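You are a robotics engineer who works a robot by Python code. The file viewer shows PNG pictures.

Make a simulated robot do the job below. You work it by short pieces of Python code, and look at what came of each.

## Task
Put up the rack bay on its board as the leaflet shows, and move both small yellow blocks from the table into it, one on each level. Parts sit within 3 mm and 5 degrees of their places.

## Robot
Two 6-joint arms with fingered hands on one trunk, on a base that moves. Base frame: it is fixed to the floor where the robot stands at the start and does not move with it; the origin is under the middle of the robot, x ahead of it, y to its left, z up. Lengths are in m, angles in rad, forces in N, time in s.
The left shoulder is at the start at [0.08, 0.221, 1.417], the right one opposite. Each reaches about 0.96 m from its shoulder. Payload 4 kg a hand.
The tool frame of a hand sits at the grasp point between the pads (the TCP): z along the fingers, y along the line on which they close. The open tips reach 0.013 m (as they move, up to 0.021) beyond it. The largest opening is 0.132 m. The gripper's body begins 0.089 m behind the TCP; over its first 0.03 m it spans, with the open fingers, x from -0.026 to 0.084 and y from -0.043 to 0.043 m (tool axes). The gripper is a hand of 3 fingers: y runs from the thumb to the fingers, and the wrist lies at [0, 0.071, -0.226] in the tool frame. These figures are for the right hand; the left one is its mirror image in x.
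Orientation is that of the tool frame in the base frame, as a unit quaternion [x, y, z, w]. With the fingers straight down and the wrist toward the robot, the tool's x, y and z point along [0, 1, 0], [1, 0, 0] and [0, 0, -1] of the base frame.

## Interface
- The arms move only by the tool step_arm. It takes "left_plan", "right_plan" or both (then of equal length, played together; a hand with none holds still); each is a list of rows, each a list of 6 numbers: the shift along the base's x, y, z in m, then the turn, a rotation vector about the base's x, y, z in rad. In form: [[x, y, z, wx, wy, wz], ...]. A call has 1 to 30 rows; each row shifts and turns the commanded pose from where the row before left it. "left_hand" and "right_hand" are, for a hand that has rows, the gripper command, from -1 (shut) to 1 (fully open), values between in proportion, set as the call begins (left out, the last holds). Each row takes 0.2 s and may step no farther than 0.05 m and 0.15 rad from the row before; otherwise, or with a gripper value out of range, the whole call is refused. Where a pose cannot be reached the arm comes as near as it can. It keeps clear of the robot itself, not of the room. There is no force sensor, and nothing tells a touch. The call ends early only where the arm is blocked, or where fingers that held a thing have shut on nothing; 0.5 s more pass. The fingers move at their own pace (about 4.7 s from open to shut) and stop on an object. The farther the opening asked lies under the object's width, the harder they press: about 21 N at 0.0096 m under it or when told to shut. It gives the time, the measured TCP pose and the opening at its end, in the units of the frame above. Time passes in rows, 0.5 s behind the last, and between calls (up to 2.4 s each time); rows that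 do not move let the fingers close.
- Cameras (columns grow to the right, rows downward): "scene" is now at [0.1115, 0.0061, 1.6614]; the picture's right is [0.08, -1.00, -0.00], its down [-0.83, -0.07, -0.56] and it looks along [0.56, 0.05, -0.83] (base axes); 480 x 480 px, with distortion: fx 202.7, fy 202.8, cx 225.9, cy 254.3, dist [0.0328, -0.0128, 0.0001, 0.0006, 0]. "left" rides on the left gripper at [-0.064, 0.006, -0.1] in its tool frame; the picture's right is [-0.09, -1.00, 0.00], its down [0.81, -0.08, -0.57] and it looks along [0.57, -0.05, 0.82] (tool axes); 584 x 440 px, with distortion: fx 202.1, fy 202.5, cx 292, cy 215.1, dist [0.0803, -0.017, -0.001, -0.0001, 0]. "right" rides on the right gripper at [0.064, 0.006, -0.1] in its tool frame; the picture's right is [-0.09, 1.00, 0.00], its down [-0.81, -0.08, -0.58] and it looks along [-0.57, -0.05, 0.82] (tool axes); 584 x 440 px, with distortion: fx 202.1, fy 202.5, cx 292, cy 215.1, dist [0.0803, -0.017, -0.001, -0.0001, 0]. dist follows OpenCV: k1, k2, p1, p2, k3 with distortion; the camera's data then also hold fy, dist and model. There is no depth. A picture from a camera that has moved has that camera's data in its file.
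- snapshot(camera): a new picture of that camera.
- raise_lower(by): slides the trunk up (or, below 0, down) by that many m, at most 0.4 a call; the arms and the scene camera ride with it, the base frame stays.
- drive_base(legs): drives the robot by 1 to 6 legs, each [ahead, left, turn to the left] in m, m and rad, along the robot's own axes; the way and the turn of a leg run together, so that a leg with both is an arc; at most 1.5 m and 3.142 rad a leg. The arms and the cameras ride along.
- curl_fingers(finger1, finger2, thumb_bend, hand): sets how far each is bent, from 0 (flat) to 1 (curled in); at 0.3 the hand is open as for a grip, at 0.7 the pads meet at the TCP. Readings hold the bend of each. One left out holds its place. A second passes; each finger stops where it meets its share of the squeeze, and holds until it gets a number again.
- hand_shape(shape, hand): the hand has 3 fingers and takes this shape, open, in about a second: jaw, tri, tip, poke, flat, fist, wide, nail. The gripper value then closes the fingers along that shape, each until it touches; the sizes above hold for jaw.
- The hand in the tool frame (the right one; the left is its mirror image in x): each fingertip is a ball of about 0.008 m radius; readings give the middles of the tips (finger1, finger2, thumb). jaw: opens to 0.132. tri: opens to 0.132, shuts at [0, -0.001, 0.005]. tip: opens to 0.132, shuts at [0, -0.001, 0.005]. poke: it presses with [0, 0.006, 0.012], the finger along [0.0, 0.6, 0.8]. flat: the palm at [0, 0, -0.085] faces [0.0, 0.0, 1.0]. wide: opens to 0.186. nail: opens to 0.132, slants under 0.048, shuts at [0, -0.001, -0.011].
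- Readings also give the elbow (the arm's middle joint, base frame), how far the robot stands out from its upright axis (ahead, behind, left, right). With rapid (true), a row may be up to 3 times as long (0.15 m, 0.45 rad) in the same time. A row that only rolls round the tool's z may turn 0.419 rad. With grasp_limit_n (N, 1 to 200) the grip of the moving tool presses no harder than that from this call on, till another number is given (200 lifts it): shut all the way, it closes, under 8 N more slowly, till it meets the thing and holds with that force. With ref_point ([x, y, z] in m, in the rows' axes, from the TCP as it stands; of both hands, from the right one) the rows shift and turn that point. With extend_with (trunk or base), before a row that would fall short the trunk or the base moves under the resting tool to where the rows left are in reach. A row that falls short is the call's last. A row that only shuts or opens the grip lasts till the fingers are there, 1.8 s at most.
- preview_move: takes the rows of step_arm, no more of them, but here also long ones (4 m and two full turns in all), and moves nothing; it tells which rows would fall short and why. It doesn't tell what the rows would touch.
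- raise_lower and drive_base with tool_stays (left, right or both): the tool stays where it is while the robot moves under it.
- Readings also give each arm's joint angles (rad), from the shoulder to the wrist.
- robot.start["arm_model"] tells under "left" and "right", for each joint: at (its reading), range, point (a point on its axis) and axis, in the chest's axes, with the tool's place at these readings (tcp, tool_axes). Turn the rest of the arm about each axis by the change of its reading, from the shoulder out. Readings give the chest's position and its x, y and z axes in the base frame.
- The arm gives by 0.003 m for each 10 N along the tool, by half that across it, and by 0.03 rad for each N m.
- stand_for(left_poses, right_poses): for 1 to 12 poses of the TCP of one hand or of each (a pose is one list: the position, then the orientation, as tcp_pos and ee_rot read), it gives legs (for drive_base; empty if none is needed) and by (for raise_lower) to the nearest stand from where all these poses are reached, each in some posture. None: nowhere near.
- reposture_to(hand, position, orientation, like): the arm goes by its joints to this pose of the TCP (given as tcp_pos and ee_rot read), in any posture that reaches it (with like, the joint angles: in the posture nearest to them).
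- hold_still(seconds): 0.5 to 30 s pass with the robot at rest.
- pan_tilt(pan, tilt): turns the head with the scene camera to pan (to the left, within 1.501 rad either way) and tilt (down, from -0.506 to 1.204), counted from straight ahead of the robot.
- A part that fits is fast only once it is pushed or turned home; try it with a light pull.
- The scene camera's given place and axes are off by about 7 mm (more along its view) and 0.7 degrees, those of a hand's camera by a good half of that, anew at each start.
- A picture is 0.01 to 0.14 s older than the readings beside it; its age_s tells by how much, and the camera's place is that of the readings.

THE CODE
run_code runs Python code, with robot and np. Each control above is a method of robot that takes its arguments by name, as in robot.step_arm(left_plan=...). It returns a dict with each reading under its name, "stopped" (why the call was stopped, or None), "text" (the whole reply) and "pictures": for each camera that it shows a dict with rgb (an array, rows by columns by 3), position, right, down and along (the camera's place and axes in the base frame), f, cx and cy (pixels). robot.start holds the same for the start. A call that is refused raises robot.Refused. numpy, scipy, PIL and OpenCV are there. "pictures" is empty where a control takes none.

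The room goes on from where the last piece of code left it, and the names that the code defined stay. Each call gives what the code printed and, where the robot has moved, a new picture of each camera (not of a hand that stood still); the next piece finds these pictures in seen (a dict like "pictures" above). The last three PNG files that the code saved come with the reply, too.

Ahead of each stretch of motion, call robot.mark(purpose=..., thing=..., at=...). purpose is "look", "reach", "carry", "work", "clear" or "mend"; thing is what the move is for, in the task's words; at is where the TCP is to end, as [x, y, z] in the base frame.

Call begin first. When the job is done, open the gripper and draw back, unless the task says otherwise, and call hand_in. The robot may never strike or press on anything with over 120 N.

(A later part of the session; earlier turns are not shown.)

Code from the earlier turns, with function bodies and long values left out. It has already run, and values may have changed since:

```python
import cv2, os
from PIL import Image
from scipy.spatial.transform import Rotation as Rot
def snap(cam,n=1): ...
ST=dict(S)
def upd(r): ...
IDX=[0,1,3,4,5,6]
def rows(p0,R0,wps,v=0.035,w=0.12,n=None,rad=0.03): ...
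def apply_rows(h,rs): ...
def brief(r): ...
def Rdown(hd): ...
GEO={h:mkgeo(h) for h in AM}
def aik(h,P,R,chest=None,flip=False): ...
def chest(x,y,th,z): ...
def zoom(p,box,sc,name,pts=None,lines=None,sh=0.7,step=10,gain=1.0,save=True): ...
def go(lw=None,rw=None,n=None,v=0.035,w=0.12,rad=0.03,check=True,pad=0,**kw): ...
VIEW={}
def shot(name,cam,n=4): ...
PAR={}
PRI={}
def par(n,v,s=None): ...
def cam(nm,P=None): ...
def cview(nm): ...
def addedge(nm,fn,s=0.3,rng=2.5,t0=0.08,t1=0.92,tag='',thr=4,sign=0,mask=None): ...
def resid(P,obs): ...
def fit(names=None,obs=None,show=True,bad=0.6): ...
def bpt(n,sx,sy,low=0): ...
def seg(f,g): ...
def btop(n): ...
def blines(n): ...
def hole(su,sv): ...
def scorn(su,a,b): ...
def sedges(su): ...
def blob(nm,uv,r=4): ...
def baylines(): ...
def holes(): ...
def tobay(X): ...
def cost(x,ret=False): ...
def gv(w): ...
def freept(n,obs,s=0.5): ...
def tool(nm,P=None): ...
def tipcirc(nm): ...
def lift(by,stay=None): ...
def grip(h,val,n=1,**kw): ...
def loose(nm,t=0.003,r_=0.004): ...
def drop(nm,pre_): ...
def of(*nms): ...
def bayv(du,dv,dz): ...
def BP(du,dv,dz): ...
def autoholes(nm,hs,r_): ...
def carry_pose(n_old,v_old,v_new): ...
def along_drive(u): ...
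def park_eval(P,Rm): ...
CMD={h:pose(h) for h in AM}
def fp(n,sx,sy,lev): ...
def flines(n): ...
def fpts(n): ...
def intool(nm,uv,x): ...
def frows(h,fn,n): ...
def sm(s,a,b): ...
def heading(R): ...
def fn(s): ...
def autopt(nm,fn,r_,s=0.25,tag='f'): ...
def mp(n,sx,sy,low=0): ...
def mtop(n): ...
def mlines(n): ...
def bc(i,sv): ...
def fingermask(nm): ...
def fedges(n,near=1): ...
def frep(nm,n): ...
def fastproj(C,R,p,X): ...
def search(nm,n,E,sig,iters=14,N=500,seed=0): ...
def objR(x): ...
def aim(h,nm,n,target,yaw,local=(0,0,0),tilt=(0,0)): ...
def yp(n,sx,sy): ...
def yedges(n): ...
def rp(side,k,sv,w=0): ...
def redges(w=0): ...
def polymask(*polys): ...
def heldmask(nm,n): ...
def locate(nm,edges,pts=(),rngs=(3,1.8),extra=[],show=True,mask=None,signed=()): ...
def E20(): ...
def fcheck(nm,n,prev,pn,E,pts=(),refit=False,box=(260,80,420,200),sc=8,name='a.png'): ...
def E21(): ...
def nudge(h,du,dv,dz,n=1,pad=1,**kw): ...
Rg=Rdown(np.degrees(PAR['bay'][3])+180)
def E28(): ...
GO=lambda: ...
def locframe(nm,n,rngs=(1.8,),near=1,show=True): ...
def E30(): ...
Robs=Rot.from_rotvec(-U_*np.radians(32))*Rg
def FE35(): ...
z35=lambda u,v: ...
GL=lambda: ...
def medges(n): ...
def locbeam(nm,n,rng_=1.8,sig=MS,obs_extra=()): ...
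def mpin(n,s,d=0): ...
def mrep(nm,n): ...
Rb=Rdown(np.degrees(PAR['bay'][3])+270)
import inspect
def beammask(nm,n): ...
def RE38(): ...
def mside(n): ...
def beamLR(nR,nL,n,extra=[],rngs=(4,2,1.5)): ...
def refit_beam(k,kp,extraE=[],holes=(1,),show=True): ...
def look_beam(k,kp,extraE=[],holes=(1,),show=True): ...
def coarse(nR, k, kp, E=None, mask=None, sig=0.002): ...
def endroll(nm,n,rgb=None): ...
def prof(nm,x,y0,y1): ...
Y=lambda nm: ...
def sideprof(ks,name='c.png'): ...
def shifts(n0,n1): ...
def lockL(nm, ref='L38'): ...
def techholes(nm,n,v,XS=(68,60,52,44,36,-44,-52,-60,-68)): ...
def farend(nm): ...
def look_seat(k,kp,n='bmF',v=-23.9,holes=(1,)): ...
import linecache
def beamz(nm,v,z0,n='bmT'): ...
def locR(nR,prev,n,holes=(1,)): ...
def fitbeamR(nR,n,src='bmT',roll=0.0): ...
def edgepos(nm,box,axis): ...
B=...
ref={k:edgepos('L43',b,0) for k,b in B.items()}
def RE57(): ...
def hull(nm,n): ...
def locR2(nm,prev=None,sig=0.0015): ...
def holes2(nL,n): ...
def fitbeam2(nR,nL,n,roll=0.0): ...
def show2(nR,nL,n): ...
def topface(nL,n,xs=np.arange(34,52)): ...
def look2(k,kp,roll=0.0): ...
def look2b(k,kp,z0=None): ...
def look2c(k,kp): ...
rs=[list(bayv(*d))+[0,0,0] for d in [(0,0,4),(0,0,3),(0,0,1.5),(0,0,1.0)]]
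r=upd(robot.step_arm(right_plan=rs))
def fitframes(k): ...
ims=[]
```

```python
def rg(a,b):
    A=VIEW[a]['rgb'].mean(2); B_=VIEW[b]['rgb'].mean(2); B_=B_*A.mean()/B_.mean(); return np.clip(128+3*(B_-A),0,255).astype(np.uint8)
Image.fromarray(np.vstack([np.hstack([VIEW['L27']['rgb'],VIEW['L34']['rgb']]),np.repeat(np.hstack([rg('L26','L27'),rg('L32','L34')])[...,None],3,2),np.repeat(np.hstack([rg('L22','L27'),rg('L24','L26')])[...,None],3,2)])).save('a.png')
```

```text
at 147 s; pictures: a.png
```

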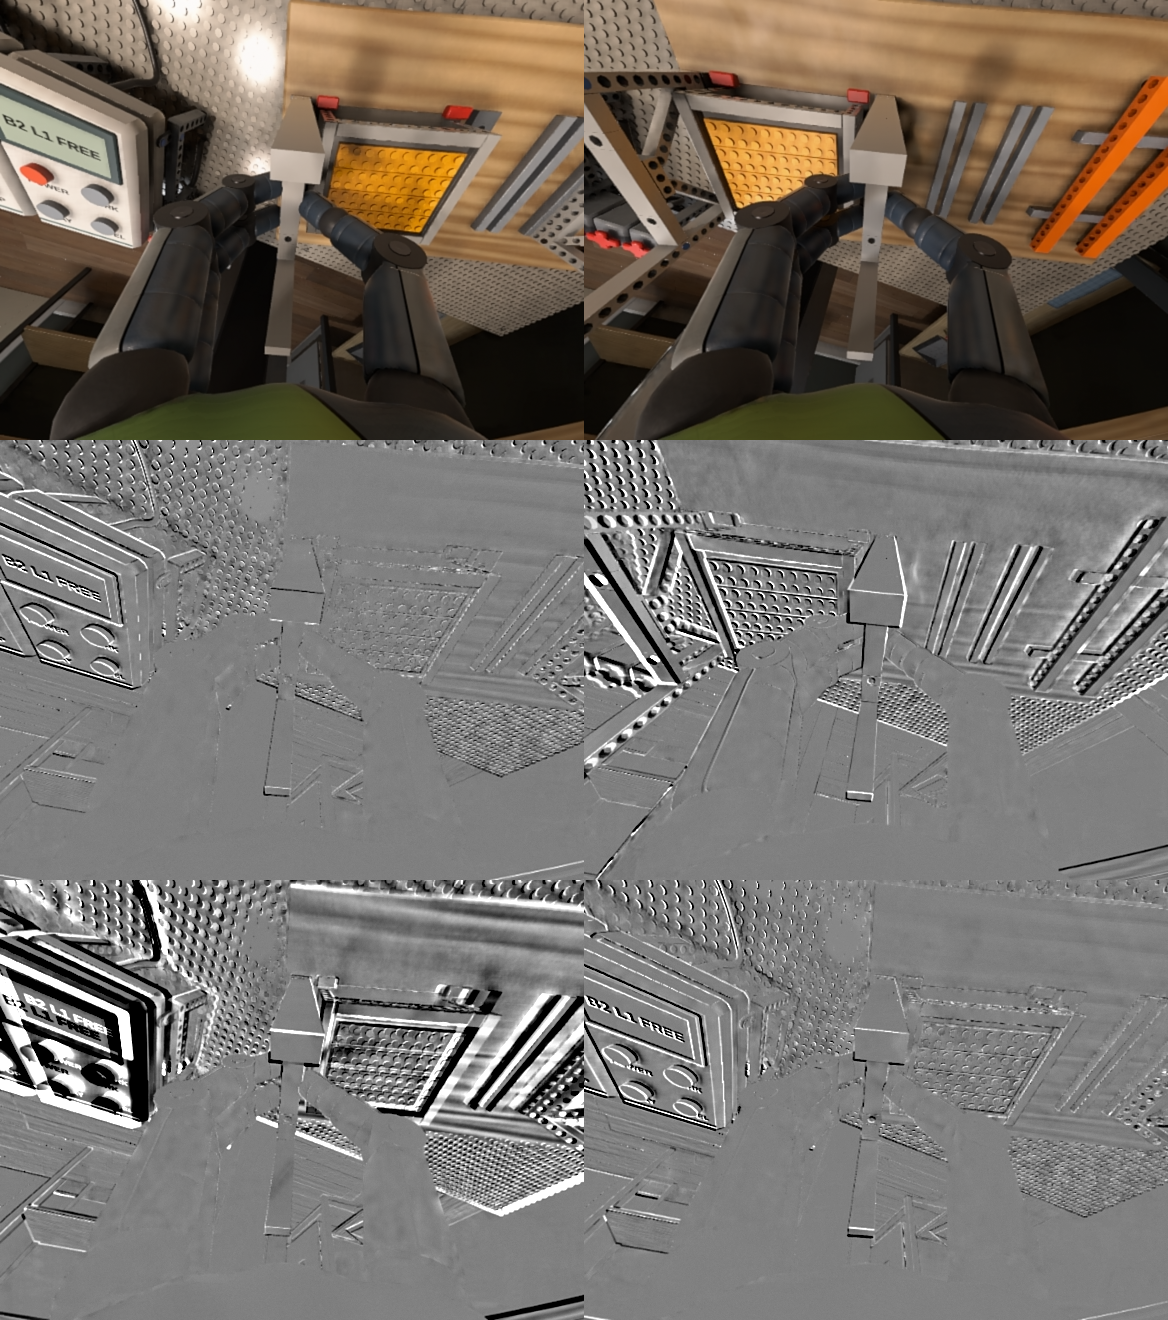

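```python
hb=np.degrees(PAR['bay'][3])
for nm_,W in (('A',[(BP(2,22,100),CMD['right'][1]),(BP(-20,0,115),Rdown(hb+200)),(BP(-67,0,105),Rg),(BP(-67,0,74),Rg)]),):
    rs=rows(*CMD['right'],W,0.035,0.13); print(nm_,len(rs),robot.preview_move(right_plan=rs)['text'][:700])
print(aik('right',BP(-68,0,72),Rg),aik('right',BP(68,0,72),Rdown(hb)),aik('right',BP(68,0,110),Rdown(hb)),GEO['right']['rg'])
print(ST['left_elbow'],ST['right_elbow'])
Image.fromarray(VIEW['L7']['rgb'][150:400,0:390][::-1,::-1]).resize((1365,875),Image.LANCZOS).save('a.png')
Image.fromarray(np.hstack([cv2.resize(VIEW['L34']['rgb'][40:300,0:200],None,fx=3,fy=3,interpolation=cv2.INTER_CUBIC),cv2.resize(VIEW['L31']['rgb'][40:300,0:200],None,fx=3,fy=3,interpolation=cv2.INTER_CUBIC)])).save('b.png')
```

```text
A 15 right hand would fall short: row 10, 11, 12, 13, 14 (row 10: the arm would meet the other arm; short by 0.002 m and 0.07 rad; no clear posture reaches the last pose from here; it does with the base 0.0 m ahead and 0.1 to the left; it does with the tool turned by [0.314, 0.419, 0.0] rad about the base axes; with extend_with the robot looks for a place from which the rows are in reach)
right fingertips at the last pose, as now bent (base frame): [[0.538, 0.111, 0.838], [0.554, 0.129, 0.838], [0.565, 0.105, 0.839]]
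(array([-1.2347,  0.4188,  0.    ,  0.8905, -0.5843, -1.6955, -0.982 ]), np.float64(0.31161306466580463), np.float64(1.1913257668293824)) (array([-0.6589,  0.1706,  0.    ,  1.2497,  0.7037, -1.4748,  1.4521]), np.float64(0.5323392726420544), np.float64(1.1550748938723086)) (array([-0.659 ,  0.1483,  0.    ,  1.3913,  0.6999, -1.5658,  1.5291]), np.float64(0.4412854933191275), np.float64(1.152878480852189)) [[-1.8675  1.8675]
 [-1.1519  2.1642]
 [ 0.      0.    ]
 [ 0.0349  2.5656]
 [-2.8623  2.8623]
 [-2.0071  2.0071]
 [-3.002   3.002 ]]
[0.4296, 0.1349, 1.1529] [0.475, -0.268, 1.1514]
at 147 s; pictures: scene, a.png, b.png
```

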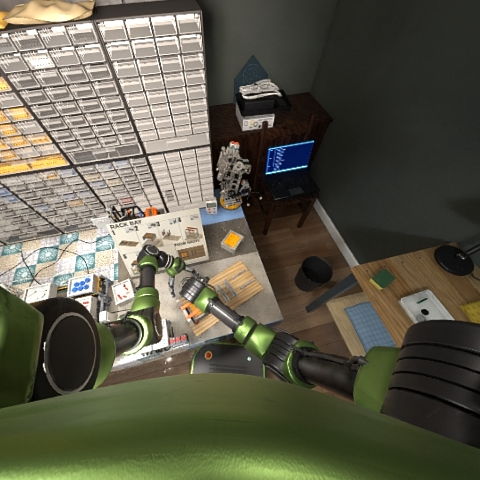

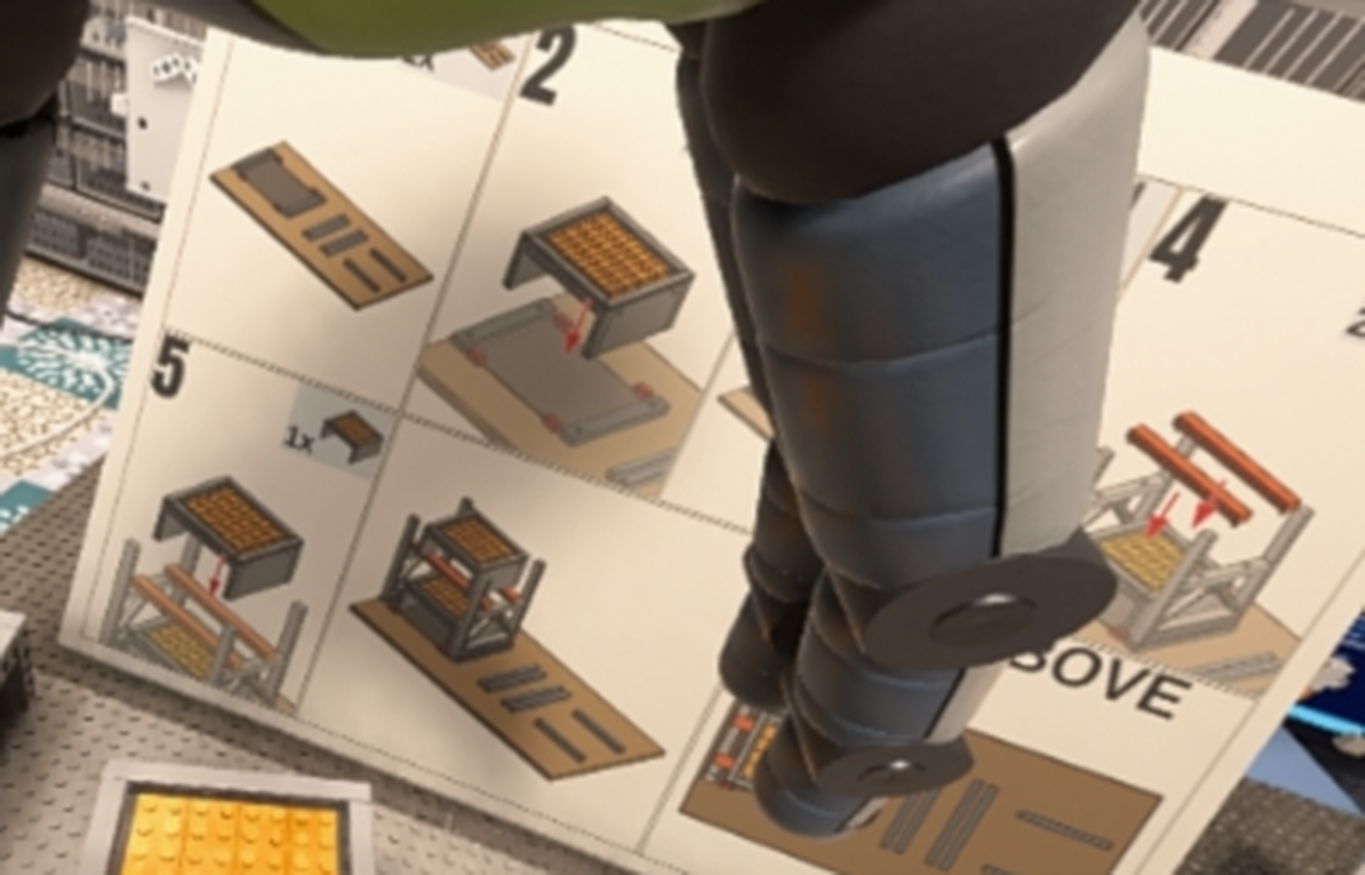

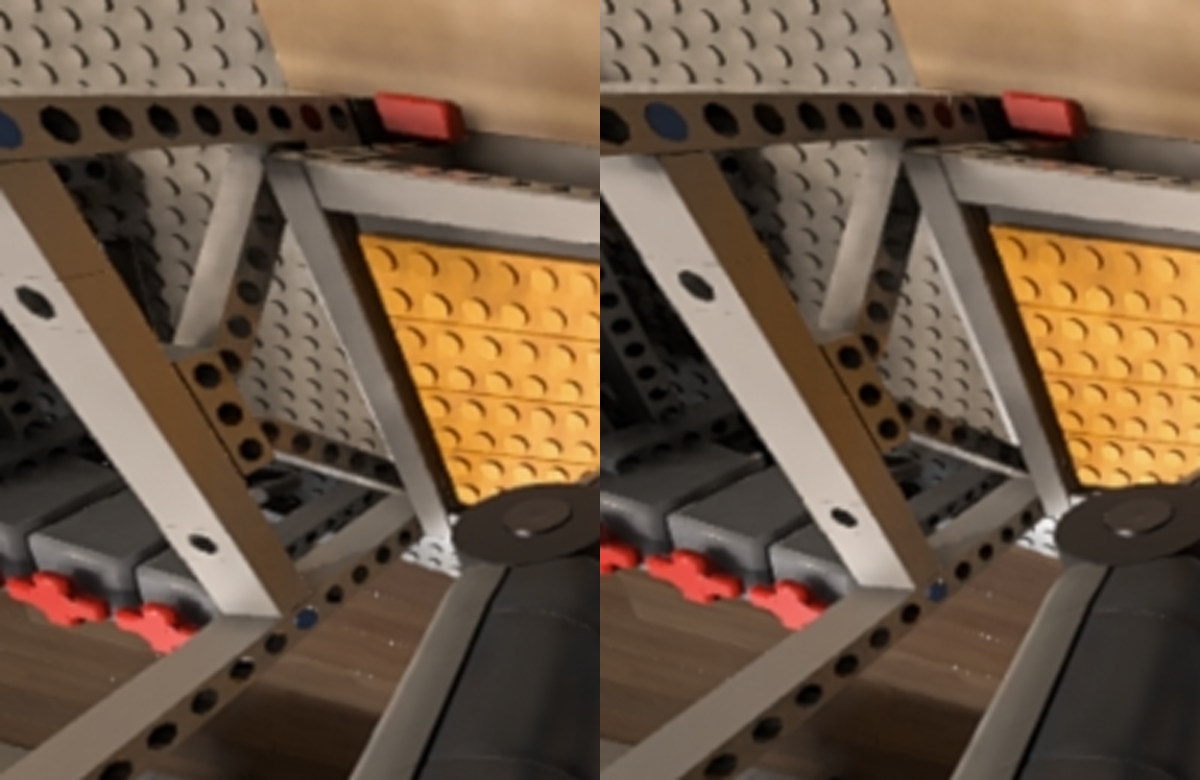

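```python
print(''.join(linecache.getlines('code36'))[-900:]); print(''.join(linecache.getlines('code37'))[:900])
for nm_,n_ in (('L10','blk1'),('L11','blk1h'),('L13','blk1g')):
    T,R=tool(nm_); print(nm_,R.T@(PAR[n_][:3]-T),VIEW[nm_]['st']['left_fingertips'],VIEW[nm_]['st']['left_gripper_width'])
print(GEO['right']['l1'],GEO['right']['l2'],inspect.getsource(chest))
b=PAR['blk2']; hd2=np.degrees(b[3])+180
TY=lambda d:Rot.from_rotvec([0,np.radians(-d),0])
for t in (0,15,25,30,35,40,45):
    R_=Rdown(hd2)*TY(t); out=[]
    for zc in (1.518,1.48,1.44,1.40,1.36,1.33):
        q,mg,_=aik('right',[b[0],b[1],0.783],R_,chest(0.3157,-0.1493,0.224,zc)); out.append(round(float(mg),2))
    print(t,'wrist',np.round(R_.apply([0,.071,-.226]),3),out,'place',[np.round(aik('right',BP(0,0,z_),Rg*TY(t))[0][IDX],2).tolist() for z_ in (118,185)])
nm='R54'; zoom(cview(nm),(180,270,340,400),7,'a.png',lines=blines('blk2'))
zoom(cview('R55'),(180,280,340,420),7,'b.png',lines=blines('blk2'));
```

```text
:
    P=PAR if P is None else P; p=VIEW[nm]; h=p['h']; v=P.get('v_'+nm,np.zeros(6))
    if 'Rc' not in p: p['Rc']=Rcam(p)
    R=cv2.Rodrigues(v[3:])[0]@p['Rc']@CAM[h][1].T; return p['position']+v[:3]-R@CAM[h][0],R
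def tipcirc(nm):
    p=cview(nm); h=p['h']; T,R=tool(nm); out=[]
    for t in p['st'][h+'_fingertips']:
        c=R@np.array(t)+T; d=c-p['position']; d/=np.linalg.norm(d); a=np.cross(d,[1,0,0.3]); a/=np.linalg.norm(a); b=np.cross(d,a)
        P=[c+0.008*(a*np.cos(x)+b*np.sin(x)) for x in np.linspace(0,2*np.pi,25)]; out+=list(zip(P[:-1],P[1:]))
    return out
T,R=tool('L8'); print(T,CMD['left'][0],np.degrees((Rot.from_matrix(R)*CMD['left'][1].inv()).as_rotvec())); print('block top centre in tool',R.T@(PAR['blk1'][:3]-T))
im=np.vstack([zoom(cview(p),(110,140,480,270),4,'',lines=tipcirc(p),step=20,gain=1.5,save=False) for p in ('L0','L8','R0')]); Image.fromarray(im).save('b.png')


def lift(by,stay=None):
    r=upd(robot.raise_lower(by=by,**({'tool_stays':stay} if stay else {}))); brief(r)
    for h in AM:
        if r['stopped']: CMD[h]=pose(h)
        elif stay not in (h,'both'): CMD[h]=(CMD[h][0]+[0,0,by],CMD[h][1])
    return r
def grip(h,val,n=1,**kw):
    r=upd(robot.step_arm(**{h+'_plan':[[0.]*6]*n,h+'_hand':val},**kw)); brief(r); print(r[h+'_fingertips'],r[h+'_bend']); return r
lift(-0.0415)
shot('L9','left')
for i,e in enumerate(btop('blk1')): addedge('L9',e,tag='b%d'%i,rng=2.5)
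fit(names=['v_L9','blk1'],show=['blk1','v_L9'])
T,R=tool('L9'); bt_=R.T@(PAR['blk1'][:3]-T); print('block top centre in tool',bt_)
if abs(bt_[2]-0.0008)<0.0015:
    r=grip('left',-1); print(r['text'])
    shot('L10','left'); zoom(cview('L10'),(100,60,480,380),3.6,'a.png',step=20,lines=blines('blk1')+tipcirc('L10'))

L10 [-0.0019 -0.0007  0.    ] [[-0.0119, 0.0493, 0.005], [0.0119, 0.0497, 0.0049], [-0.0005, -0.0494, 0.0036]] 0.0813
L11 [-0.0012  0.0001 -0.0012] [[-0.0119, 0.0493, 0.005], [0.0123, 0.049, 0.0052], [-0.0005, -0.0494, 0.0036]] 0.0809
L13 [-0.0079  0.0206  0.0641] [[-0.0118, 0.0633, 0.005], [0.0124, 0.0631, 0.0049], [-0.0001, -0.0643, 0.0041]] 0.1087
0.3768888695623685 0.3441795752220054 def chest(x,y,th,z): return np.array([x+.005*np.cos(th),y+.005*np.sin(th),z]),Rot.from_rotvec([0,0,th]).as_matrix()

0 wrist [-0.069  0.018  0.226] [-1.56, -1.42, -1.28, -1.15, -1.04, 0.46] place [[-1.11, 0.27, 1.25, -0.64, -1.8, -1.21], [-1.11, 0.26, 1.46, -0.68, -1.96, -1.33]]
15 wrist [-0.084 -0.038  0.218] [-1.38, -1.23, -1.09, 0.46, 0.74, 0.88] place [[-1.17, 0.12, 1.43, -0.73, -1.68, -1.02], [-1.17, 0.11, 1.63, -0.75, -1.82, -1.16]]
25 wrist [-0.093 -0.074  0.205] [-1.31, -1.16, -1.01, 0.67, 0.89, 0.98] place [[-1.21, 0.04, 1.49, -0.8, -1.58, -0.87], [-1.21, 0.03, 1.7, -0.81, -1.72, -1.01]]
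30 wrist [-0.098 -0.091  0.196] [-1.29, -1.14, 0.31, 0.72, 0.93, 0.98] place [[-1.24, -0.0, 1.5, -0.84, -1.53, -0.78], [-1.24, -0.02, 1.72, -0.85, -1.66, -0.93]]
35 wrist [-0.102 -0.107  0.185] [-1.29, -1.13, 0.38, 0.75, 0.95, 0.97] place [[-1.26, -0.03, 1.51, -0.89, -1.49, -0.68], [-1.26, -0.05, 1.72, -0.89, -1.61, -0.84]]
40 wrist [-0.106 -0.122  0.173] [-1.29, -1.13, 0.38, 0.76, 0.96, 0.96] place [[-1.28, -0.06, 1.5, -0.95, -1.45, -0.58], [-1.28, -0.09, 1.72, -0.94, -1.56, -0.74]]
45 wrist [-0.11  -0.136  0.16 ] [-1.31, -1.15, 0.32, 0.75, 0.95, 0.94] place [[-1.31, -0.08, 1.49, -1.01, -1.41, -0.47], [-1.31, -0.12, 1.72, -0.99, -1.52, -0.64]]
at 147 s; pictures: a.png, b.png
```

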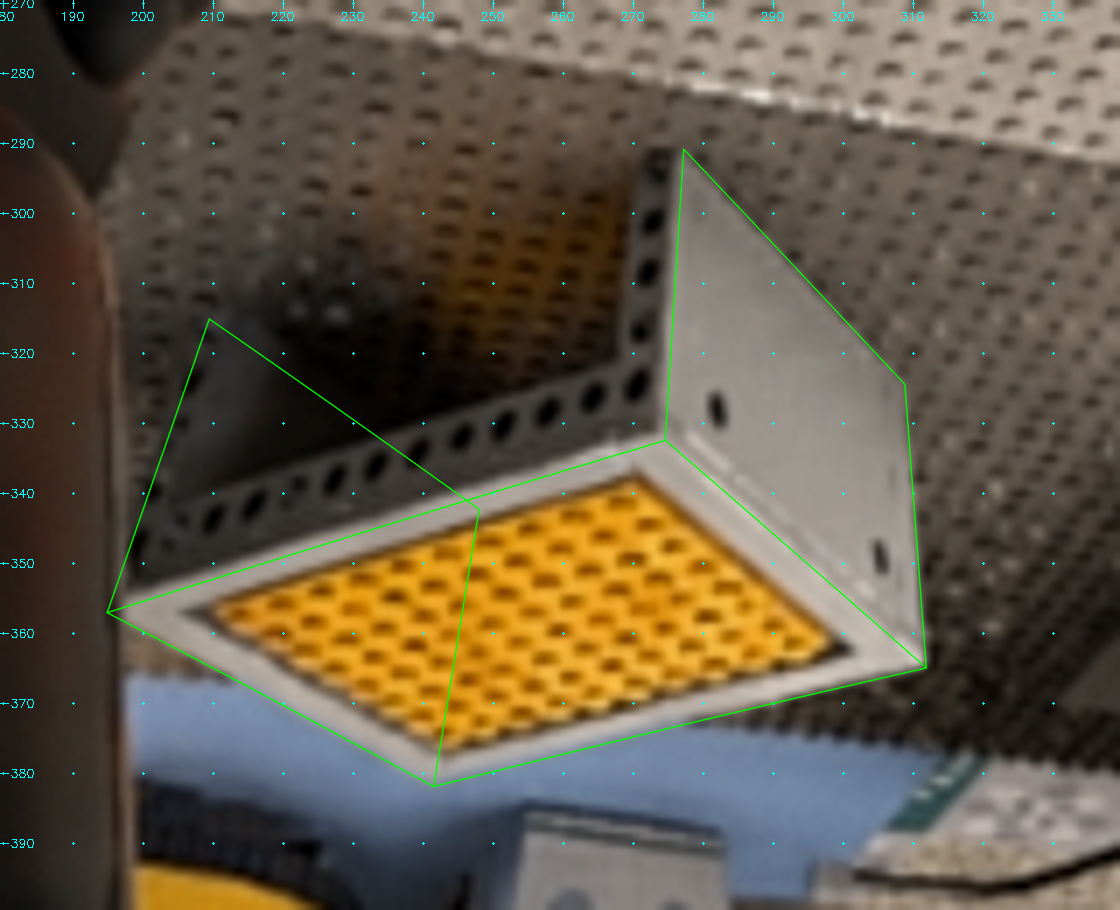

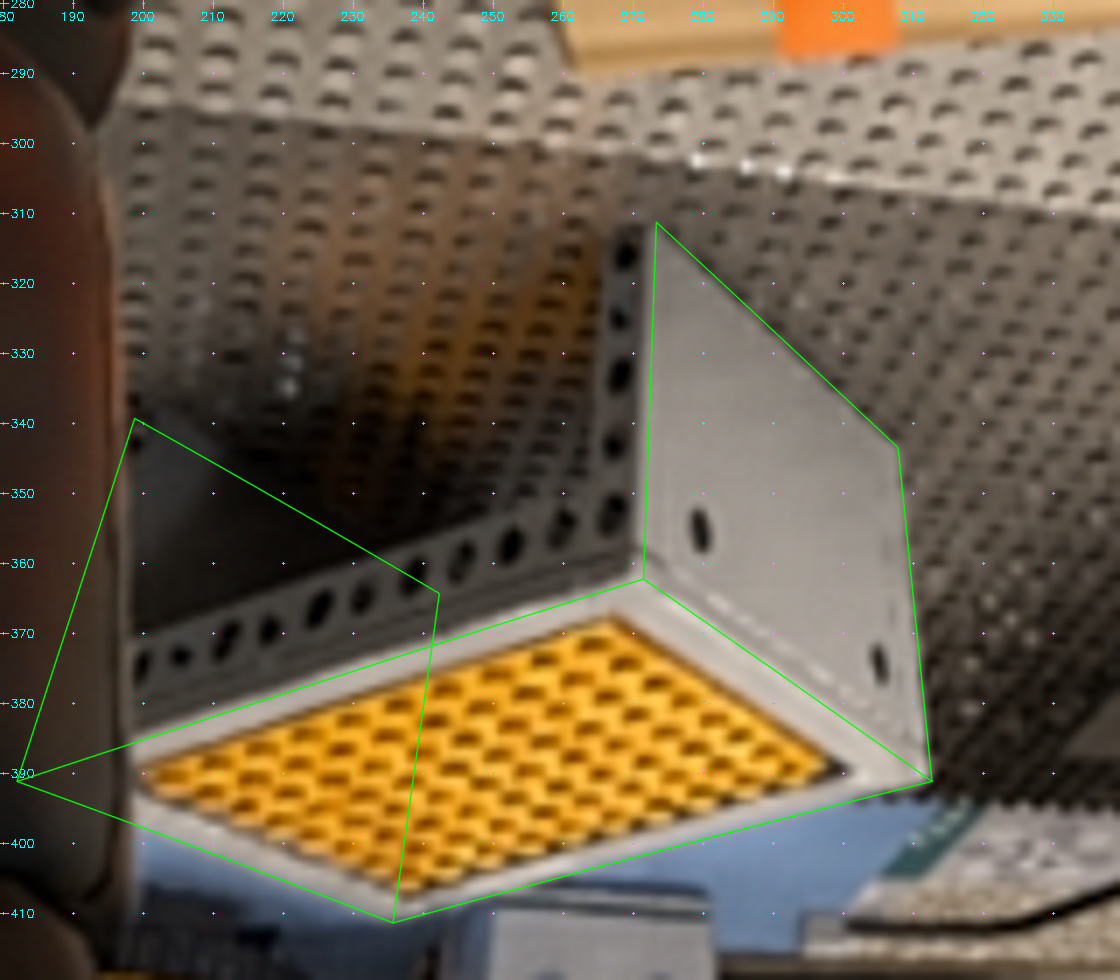

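```python
tl=22; R2g=Rdown(hd2)*TY(tl); R2p=Rg*TY(tl)
def one(h,W):
    p,R=CMD[h]; out=[]
    for P_,R_ in W: out.append(np.r_[np.array(P_)-p,(R_*R.inv()).as_rotvec()].tolist()); p,R=np.array(P_),R_
    return out
WR=[(BP(2,20,160),Rb),(BP(100,0,190),R2p),(BP(0,0,190),R2p),(BP(0,0,118),R2p)]
print(robot.preview_move(right_plan=one('right',WR))['text'][:400])
for Pk in ([0.62,0.25,1.0],[0.60,0.28,1.01],[0.58,0.30,1.04]):
    print(Pk,aik('left',Pk,Robs)); print(robot.preview_move(right_plan=one('right',WR),left_plan=one('left',[(Pk,Robs)]*4))['text'][:600])
for zc in (1.42,1.41,1.40,1.39): print(zc,aik('right',[b[0],b[1],0.783],R2g,chest(0.3157,-0.1493,0.224,zc)))
p=snap('scene',6); Image.fromarray(p['rgb'][130:370,60:300]).resize((1200,1200),Image.LANCZOS).save('a.png')
```

```text
every row is in reach
right fingertips at the last pose, as now bent (base frame): [[0.592, 0.071, 0.878], [0.607, 0.088, 0.887], [0.618, 0.065, 0.884]]
[0.62, 0.25, 1.0] (array([ 0.5848,  0.1141,  0.    ,  1.6871,  0.8853, -2.0694,  2.2199]), np.float64(-0.06222903765496568), np.float64(1.1498886665564128))
left hand would fall short: row 1, 2, 3, 4 (row 1: joint 5 at its end (1 is at the shoulder); short by 0.023 m and 0.0 rad; the last pose is in reach with the trunk moved by 0.05 m; with extend_with the robot looks for a place from which the rows are in reach)
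left fingertips at the last pose, as now bent (base frame): [[0.568, 0.301, 0.989], [0.554, 0.286, 1.001], [0.678, 0.202, 0.996]]
right fingertips at the last pose, as now bent (base frame): [[0.592, 0.071, 0.878], [0.607, 0.088, 0.887], [0.618, 0.065, 0.884]]
[0.6, 0.28, 1.01] (array([ 0.6664,  0.1419,  0.    ,  1.6816,  0.8852, -2.1448,  2.1817]), np.float64(-0.13763526326902742), np.float64(1.15229731449569))
left hand would fall short: row 1, 2, 3, 4 (row 1: joint 5 at its end (1 is at the shoulder); short by 0.054 m and 0.0 rad; no clear posture reaches the last pose from here; it does with the base 0.0 m ahead and 0.1 to the left; it does with the tool turned by [-0.279, -0.349, 0.279] rad about the base axes; with extend_with the robot looks for a place from which the rows are in reach)
left fingertips at the last pose, as now bent (base frame): [[0.548, 0.331, 0.999], [0.534, 0.316, 1.011], [0.658, 0.232, 1.006]]
right fingertips at the last pose, as now bent (base frame): [[0.592, 0.071, 0.87
[0.58, 0.3, 1.04] (array([ 0.731 ,  0.1663,  0.    ,  1.739 ,  0.9227, -2.2439,  2.2136]), np.float64(-0.23681409588408853), np.float64(1.1546484324333666))
left hand would fall short: row 1, 2, 3, 4 (row 1: joint 5 at its end (1 is at the shoulder); short by 0.096 m and 0.0 rad; no clear posture reaches the last pose from here; it does with the base 0.0 m ahead and 0.2 to the left; it does with the tool turned by [0.419, -0.314, 0.0] rad about the base axes; with extend_with the robot looks for a place from which the rows are in reach)
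left fingertips at the last pose, as now bent (base frame): [[0.528, 0.351, 1.029], [0.514, 0.336, 1.041], [0.638, 0.252, 1.036]]
right fingertips at the last pose, as now bent (base frame): [[0.592, 0.071, 0.878],
1.42 (array([-0.3507,  0.6965,  0.    ,  0.4784, -0.6042, -0.5219, -1.7366]), np.float64(0.4434766311050706), np.float64(1.1576675595048198))
1.41 (array([-0.3507,  0.6583,  0.    ,  0.5824, -0.5458, -0.577 , -1.805 ]), np.float64(0.5474597870526849), np.float64(1.1375052322528192))
1.4 (array([-0.3507,  0.6318,  0.    ,  0.6621, -0.5067, -0.6231, -1.8524]), np.float64(0.6271808425657388), np.float64(1.1207055201672362))
1.39 (array([-0.3507,  0.6117,  0.    ,  0.7288, -0.4773, -0.6642, -1.8891]), np.float64(0.6939391149874523), np.float64(1.1056773739405645))
at 147 s; pictures: scene, a.png
```

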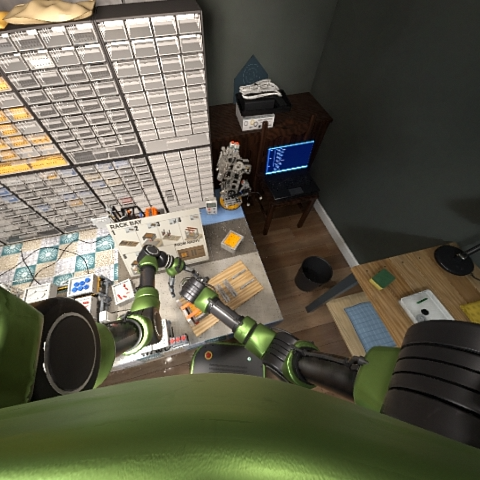

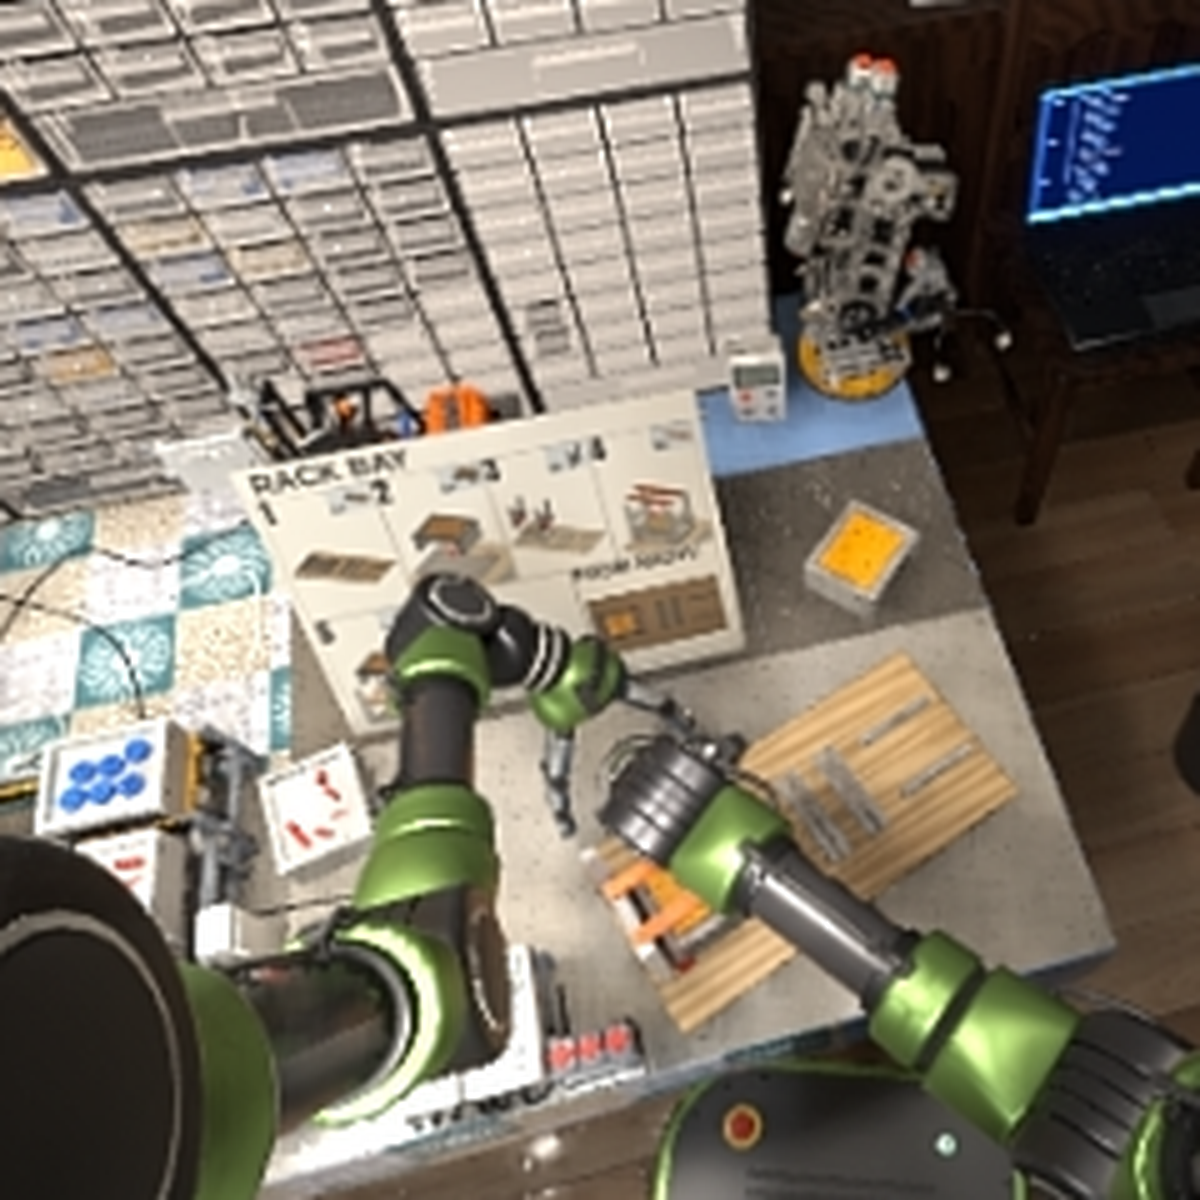

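```python
Pk=np.array([0.64,0.25,0.98]); dR=(Rg*Robs.inv()).as_rotvec(); Rk=Rot.from_rotvec(dR*0.45)*Robs
print(np.degrees(np.linalg.norm(dR)),aik('left',Pk,Rk))
P2=np.array([b[0],b[1],0.783]); DZ=0.105
t=robot.preview_move(right_plan=one('right',WR+[(P2+[0,0,DZ+0.03],R2g)]),left_plan=one('left',[(Pk,Rk)]*5))['text']; print(t[:300])
assert 'every row is in reach' in t
robot.mark(purpose='work',thing='orange beam (second)',at=BP(0,24,79).tolist())
rs=[list(bayv(*d))+[0,0,0] for d in [(0,0.3,-2.5),(0,0,-3),(0,0,-3)]]
r=upd(robot.step_arm(right_plan=rs)); apply_rows('right',rs); brief(r)
robot.mark(purpose='clear',thing='orange beam (second)',at=BP(0,24,120).tolist())
r=nudge('right',0,0,3.0,n=1,pad=2,right_hand=gv(0.027)); print(r['right_fingertips'])
shot('L63','left',8); lockL('L63'); dd={q:round(float(edgepos('L63',b_,0)-ref[q]),2) for q,b_ in B.items()}; print(dd)
techholes('L63','bmB',24.0,XS=(60,44,36,28,20,-44,-52,-60))
zoom(cview('L63'),(175,160,390,350),5,'c.png',gain=1.5,lines=[e[0](PAR) for e in mside('bmB')])
if r['right_gripper_width']>0.02 and max(dd['botAn'],dd['botBn'])<0.9:
    robot.mark(purpose='reach',thing='small yellow block (second)',at=P2.tolist())
    r=go(rw=[(BP(2,20,170),Rb),([0.82,0.0,0.95],Rdown(195)*TY(12)),(P2+[0,0,DZ+0.03],R2g)],lw=[(CMD['left'][0]+[0,0.02,0.06],Robs),(Pk,Rk)],v=0.028,w=0.12,rad=0.02,right_hand=1)
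    nm='R64'; shot(nm,'right',6); loose(nm)
    zoom(cview(nm),(60,20,540,400),2.5,'a.png',step=20,lines=blines('blk2')+tipcirc(nm),gain=1.2)
```

```text
32.00000000000001 (array([ 0.5339,  0.0189,  0.    ,  1.8109,  0.7826, -1.8905,  2.0719]), np.float64(0.11665351046552375), np.float64(1.1437824444645546))
every row is in reach
left fingertips at the last pose, as now bent (base frame): [[0.589, 0.303, 0.971], [0.574, 0.285, 0.978], [0.699, 0.203, 0.976]]
right fingertips at the last pose, as now bent (base frame): [[0.998, 0.021, 0.909], [1.005, 0.043, 0.918], [1.024, 0.026, 0.914]]
t 147.9 stopped: None
left [0.6808, 0.1641, 0.8216] [-0.421, 0.864, -0.123, -0.246] w 0.1303 q [0.34, 0.161, 0.0, 1.101, 0.841, -1.525, 1.965]
right [0.6225, 0.0905, 0.8501] [0.948, -0.314, -0.017, 0.046] w 0.0128 q [-0.991, 0.14, 0.0, 1.333, -0.197, -0.897, -2.782]
chest [0.3196, -0.1493, 1.5182] base [0.3157, -0.1493, 0.224]
t 149.0 stopped: None
left [0.6807, 0.1654, 0.8214] [-0.421, 0.864, -0.123, -0.246] w 0.1303 q [0.34, 0.161, 0.0, 1.105, 0.841, -1.527, 1.967]
right [0.6227, 0.0891, 0.8478] [0.948, -0.315, -0.017, 0.047] w 0.0276 q [-0.991, 0.138, 0.0, 1.33, -0.197, -0.899, -2.78]
chest [0.3201, -0.1493, 1.5176] base [0.3157, -0.1493, 0.224]
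[[0.0113, 0.0205, 0.0049], [-0.012, 0.0208, 0.005], [0.0005, -0.0217, 0.0042]]
{'topAf': 0.08, 'topBf': 0.24, 'topBn': 0.65, 'topAn': 0.57, 'botAn': 0.16, 'botBn': 0.47, 'blk': -0.07}
L63 hole z at -68,+68: [77.34 76.61] u off -0.3 [77.1 77.2 77.  77.7 77.  76.7 76.4 76.8]
t 153.7 stopped: None
left [0.6401, 0.25, 0.9786] [-0.431, 0.889, -0.069, -0.138] w 0.1303 q [0.545, 0.009, 0.0, 1.826, 0.787, -1.899, 2.065]
right [1.0123, 0.0294, 0.9184] [-0.596, 0.779, 0.119, 0.152] w 0.1316 q [-0.361, 0.59, 0.0, 0.801, -0.456, -0.709, -1.909]
chest [0.3204, -0.149, 1.5189] base [0.3157, -0.1493, 0.224]
at 154 s; pictures: scene, right, left, c.png, a.png
```

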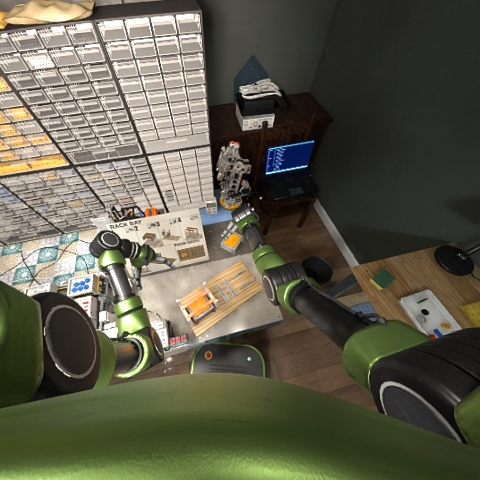

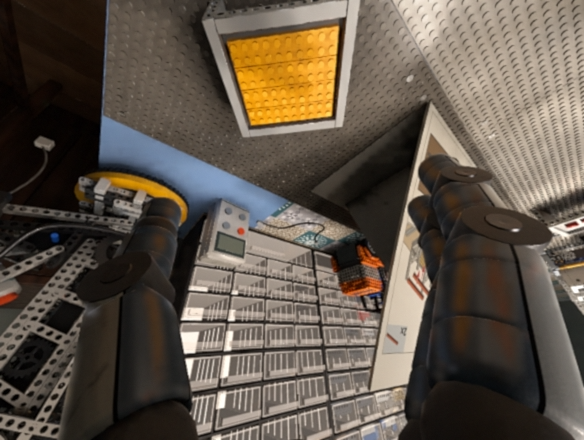

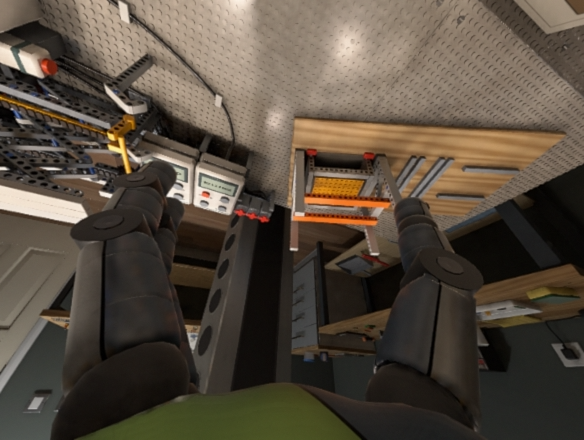

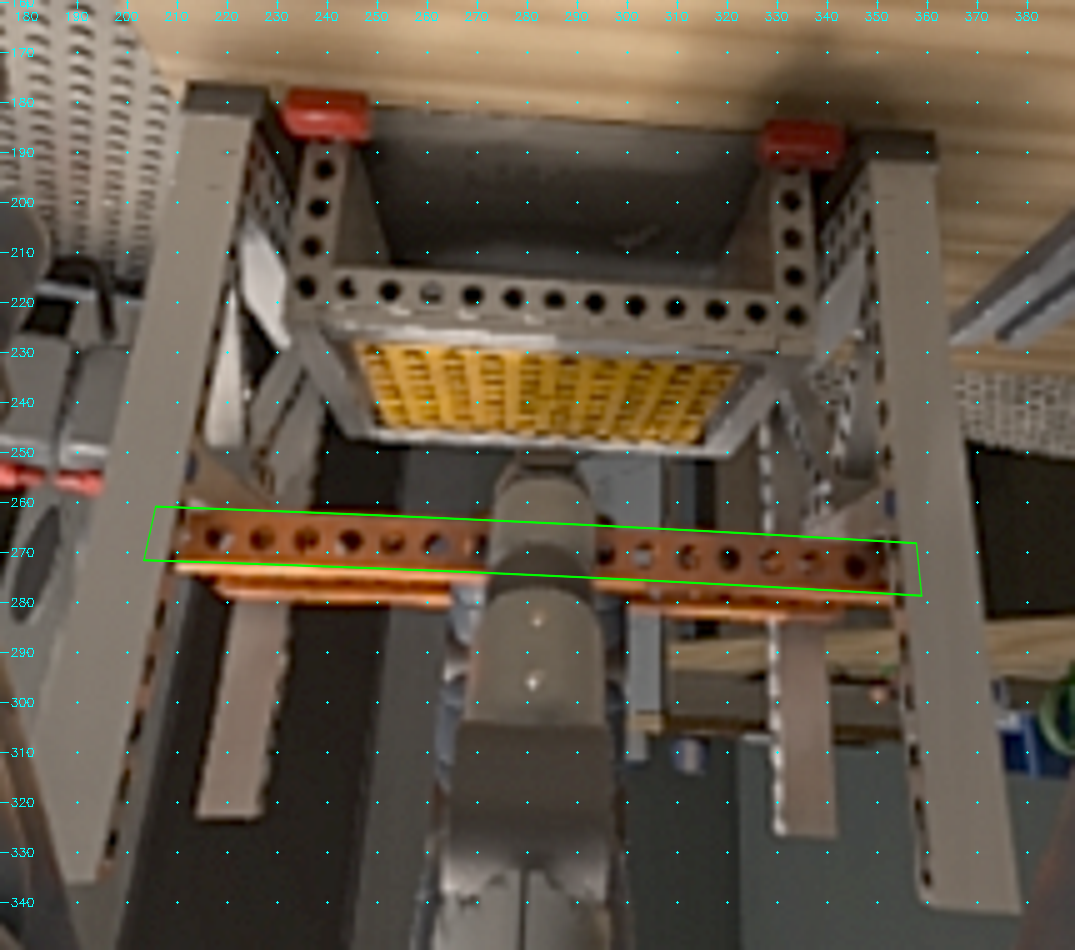

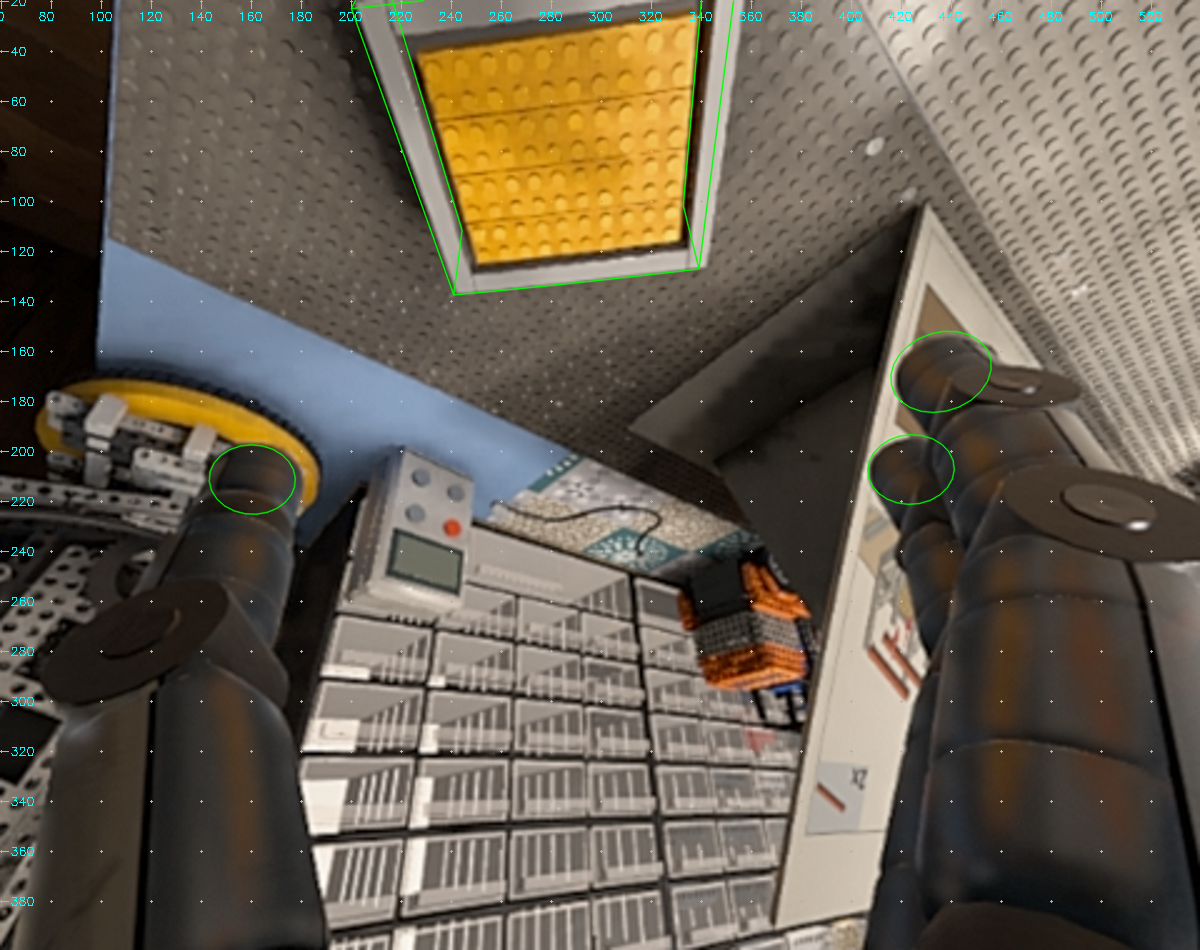

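```python
lift(-DZ)
OPEN_R=polymask([(584-x,y) for x,y in [(178,160),(140,150),(90,170),(95,210),(35,222),(20,440),(200,440),(180,290),(186,205)]],[(584-x,y) for x,y in [(392,195),(445,195),(465,248),(510,275),(525,440),(380,440),(398,285)]])
nm='R65'; shot(nm,'right',6); loose(nm); EB=btop('blk2')+yedges('blk2')
coarse(nm,0,0,E=EB,mask=OPEN_R,sig=0.003); locate(nm,EB,mask=OPEN_R,rngs=(3,1.8))
T,R=tool(nm); print('tool-block',(T-PAR['blk2'][:3])*1000,'tool-cmd',(T-CMD['right'][0])*1000,'rot err',np.degrees((Rot.from_matrix(R)*R2g.inv()).as_rotvec()))
zoom(cview(nm),(60,0,540,380),2.5,'a.png',step=20,lines=blines('blk2')+[e(PAR) for e in EB]+tipcirc(nm),gain=1.2);
```

```text
t 155.6 stopped: None
left [0.6404, 0.2502, 0.8756] [-0.431, 0.889, -0.069, -0.138] w 0.1303 q [0.543, 0.009, 0.0, 1.822, 0.785, -1.895, 2.063]
right [1.0124, 0.0289, 0.8146] [-0.597, 0.779, 0.118, 0.151] w 0.1316 q [-0.361, 0.592, 0.0, 0.794, -0.461, -0.703, -1.906]
chest [0.3193, -0.1489, 1.4163] base [0.3157, -0.1493, 0.224]
coarse [ 3.5448  1.4284 -3.2493] 5.363531675174795
v_R65 [ 3.2  1.9 -2.8 -5.6  3.3 -8.1] +- [0.4 0.2 0.2 1.9 2.7 1.9]
cost 39.6 bad: [('R65', 'loc3', 0.7)]
tool-block [ 1.468   3.1489 17.4102] tool-cmd [ 1.468   3.1489 -0.8996] rot err [-0.0687  0.3015 -0.5457]
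at 156 s; pictures: scene, right, left, a.png
```

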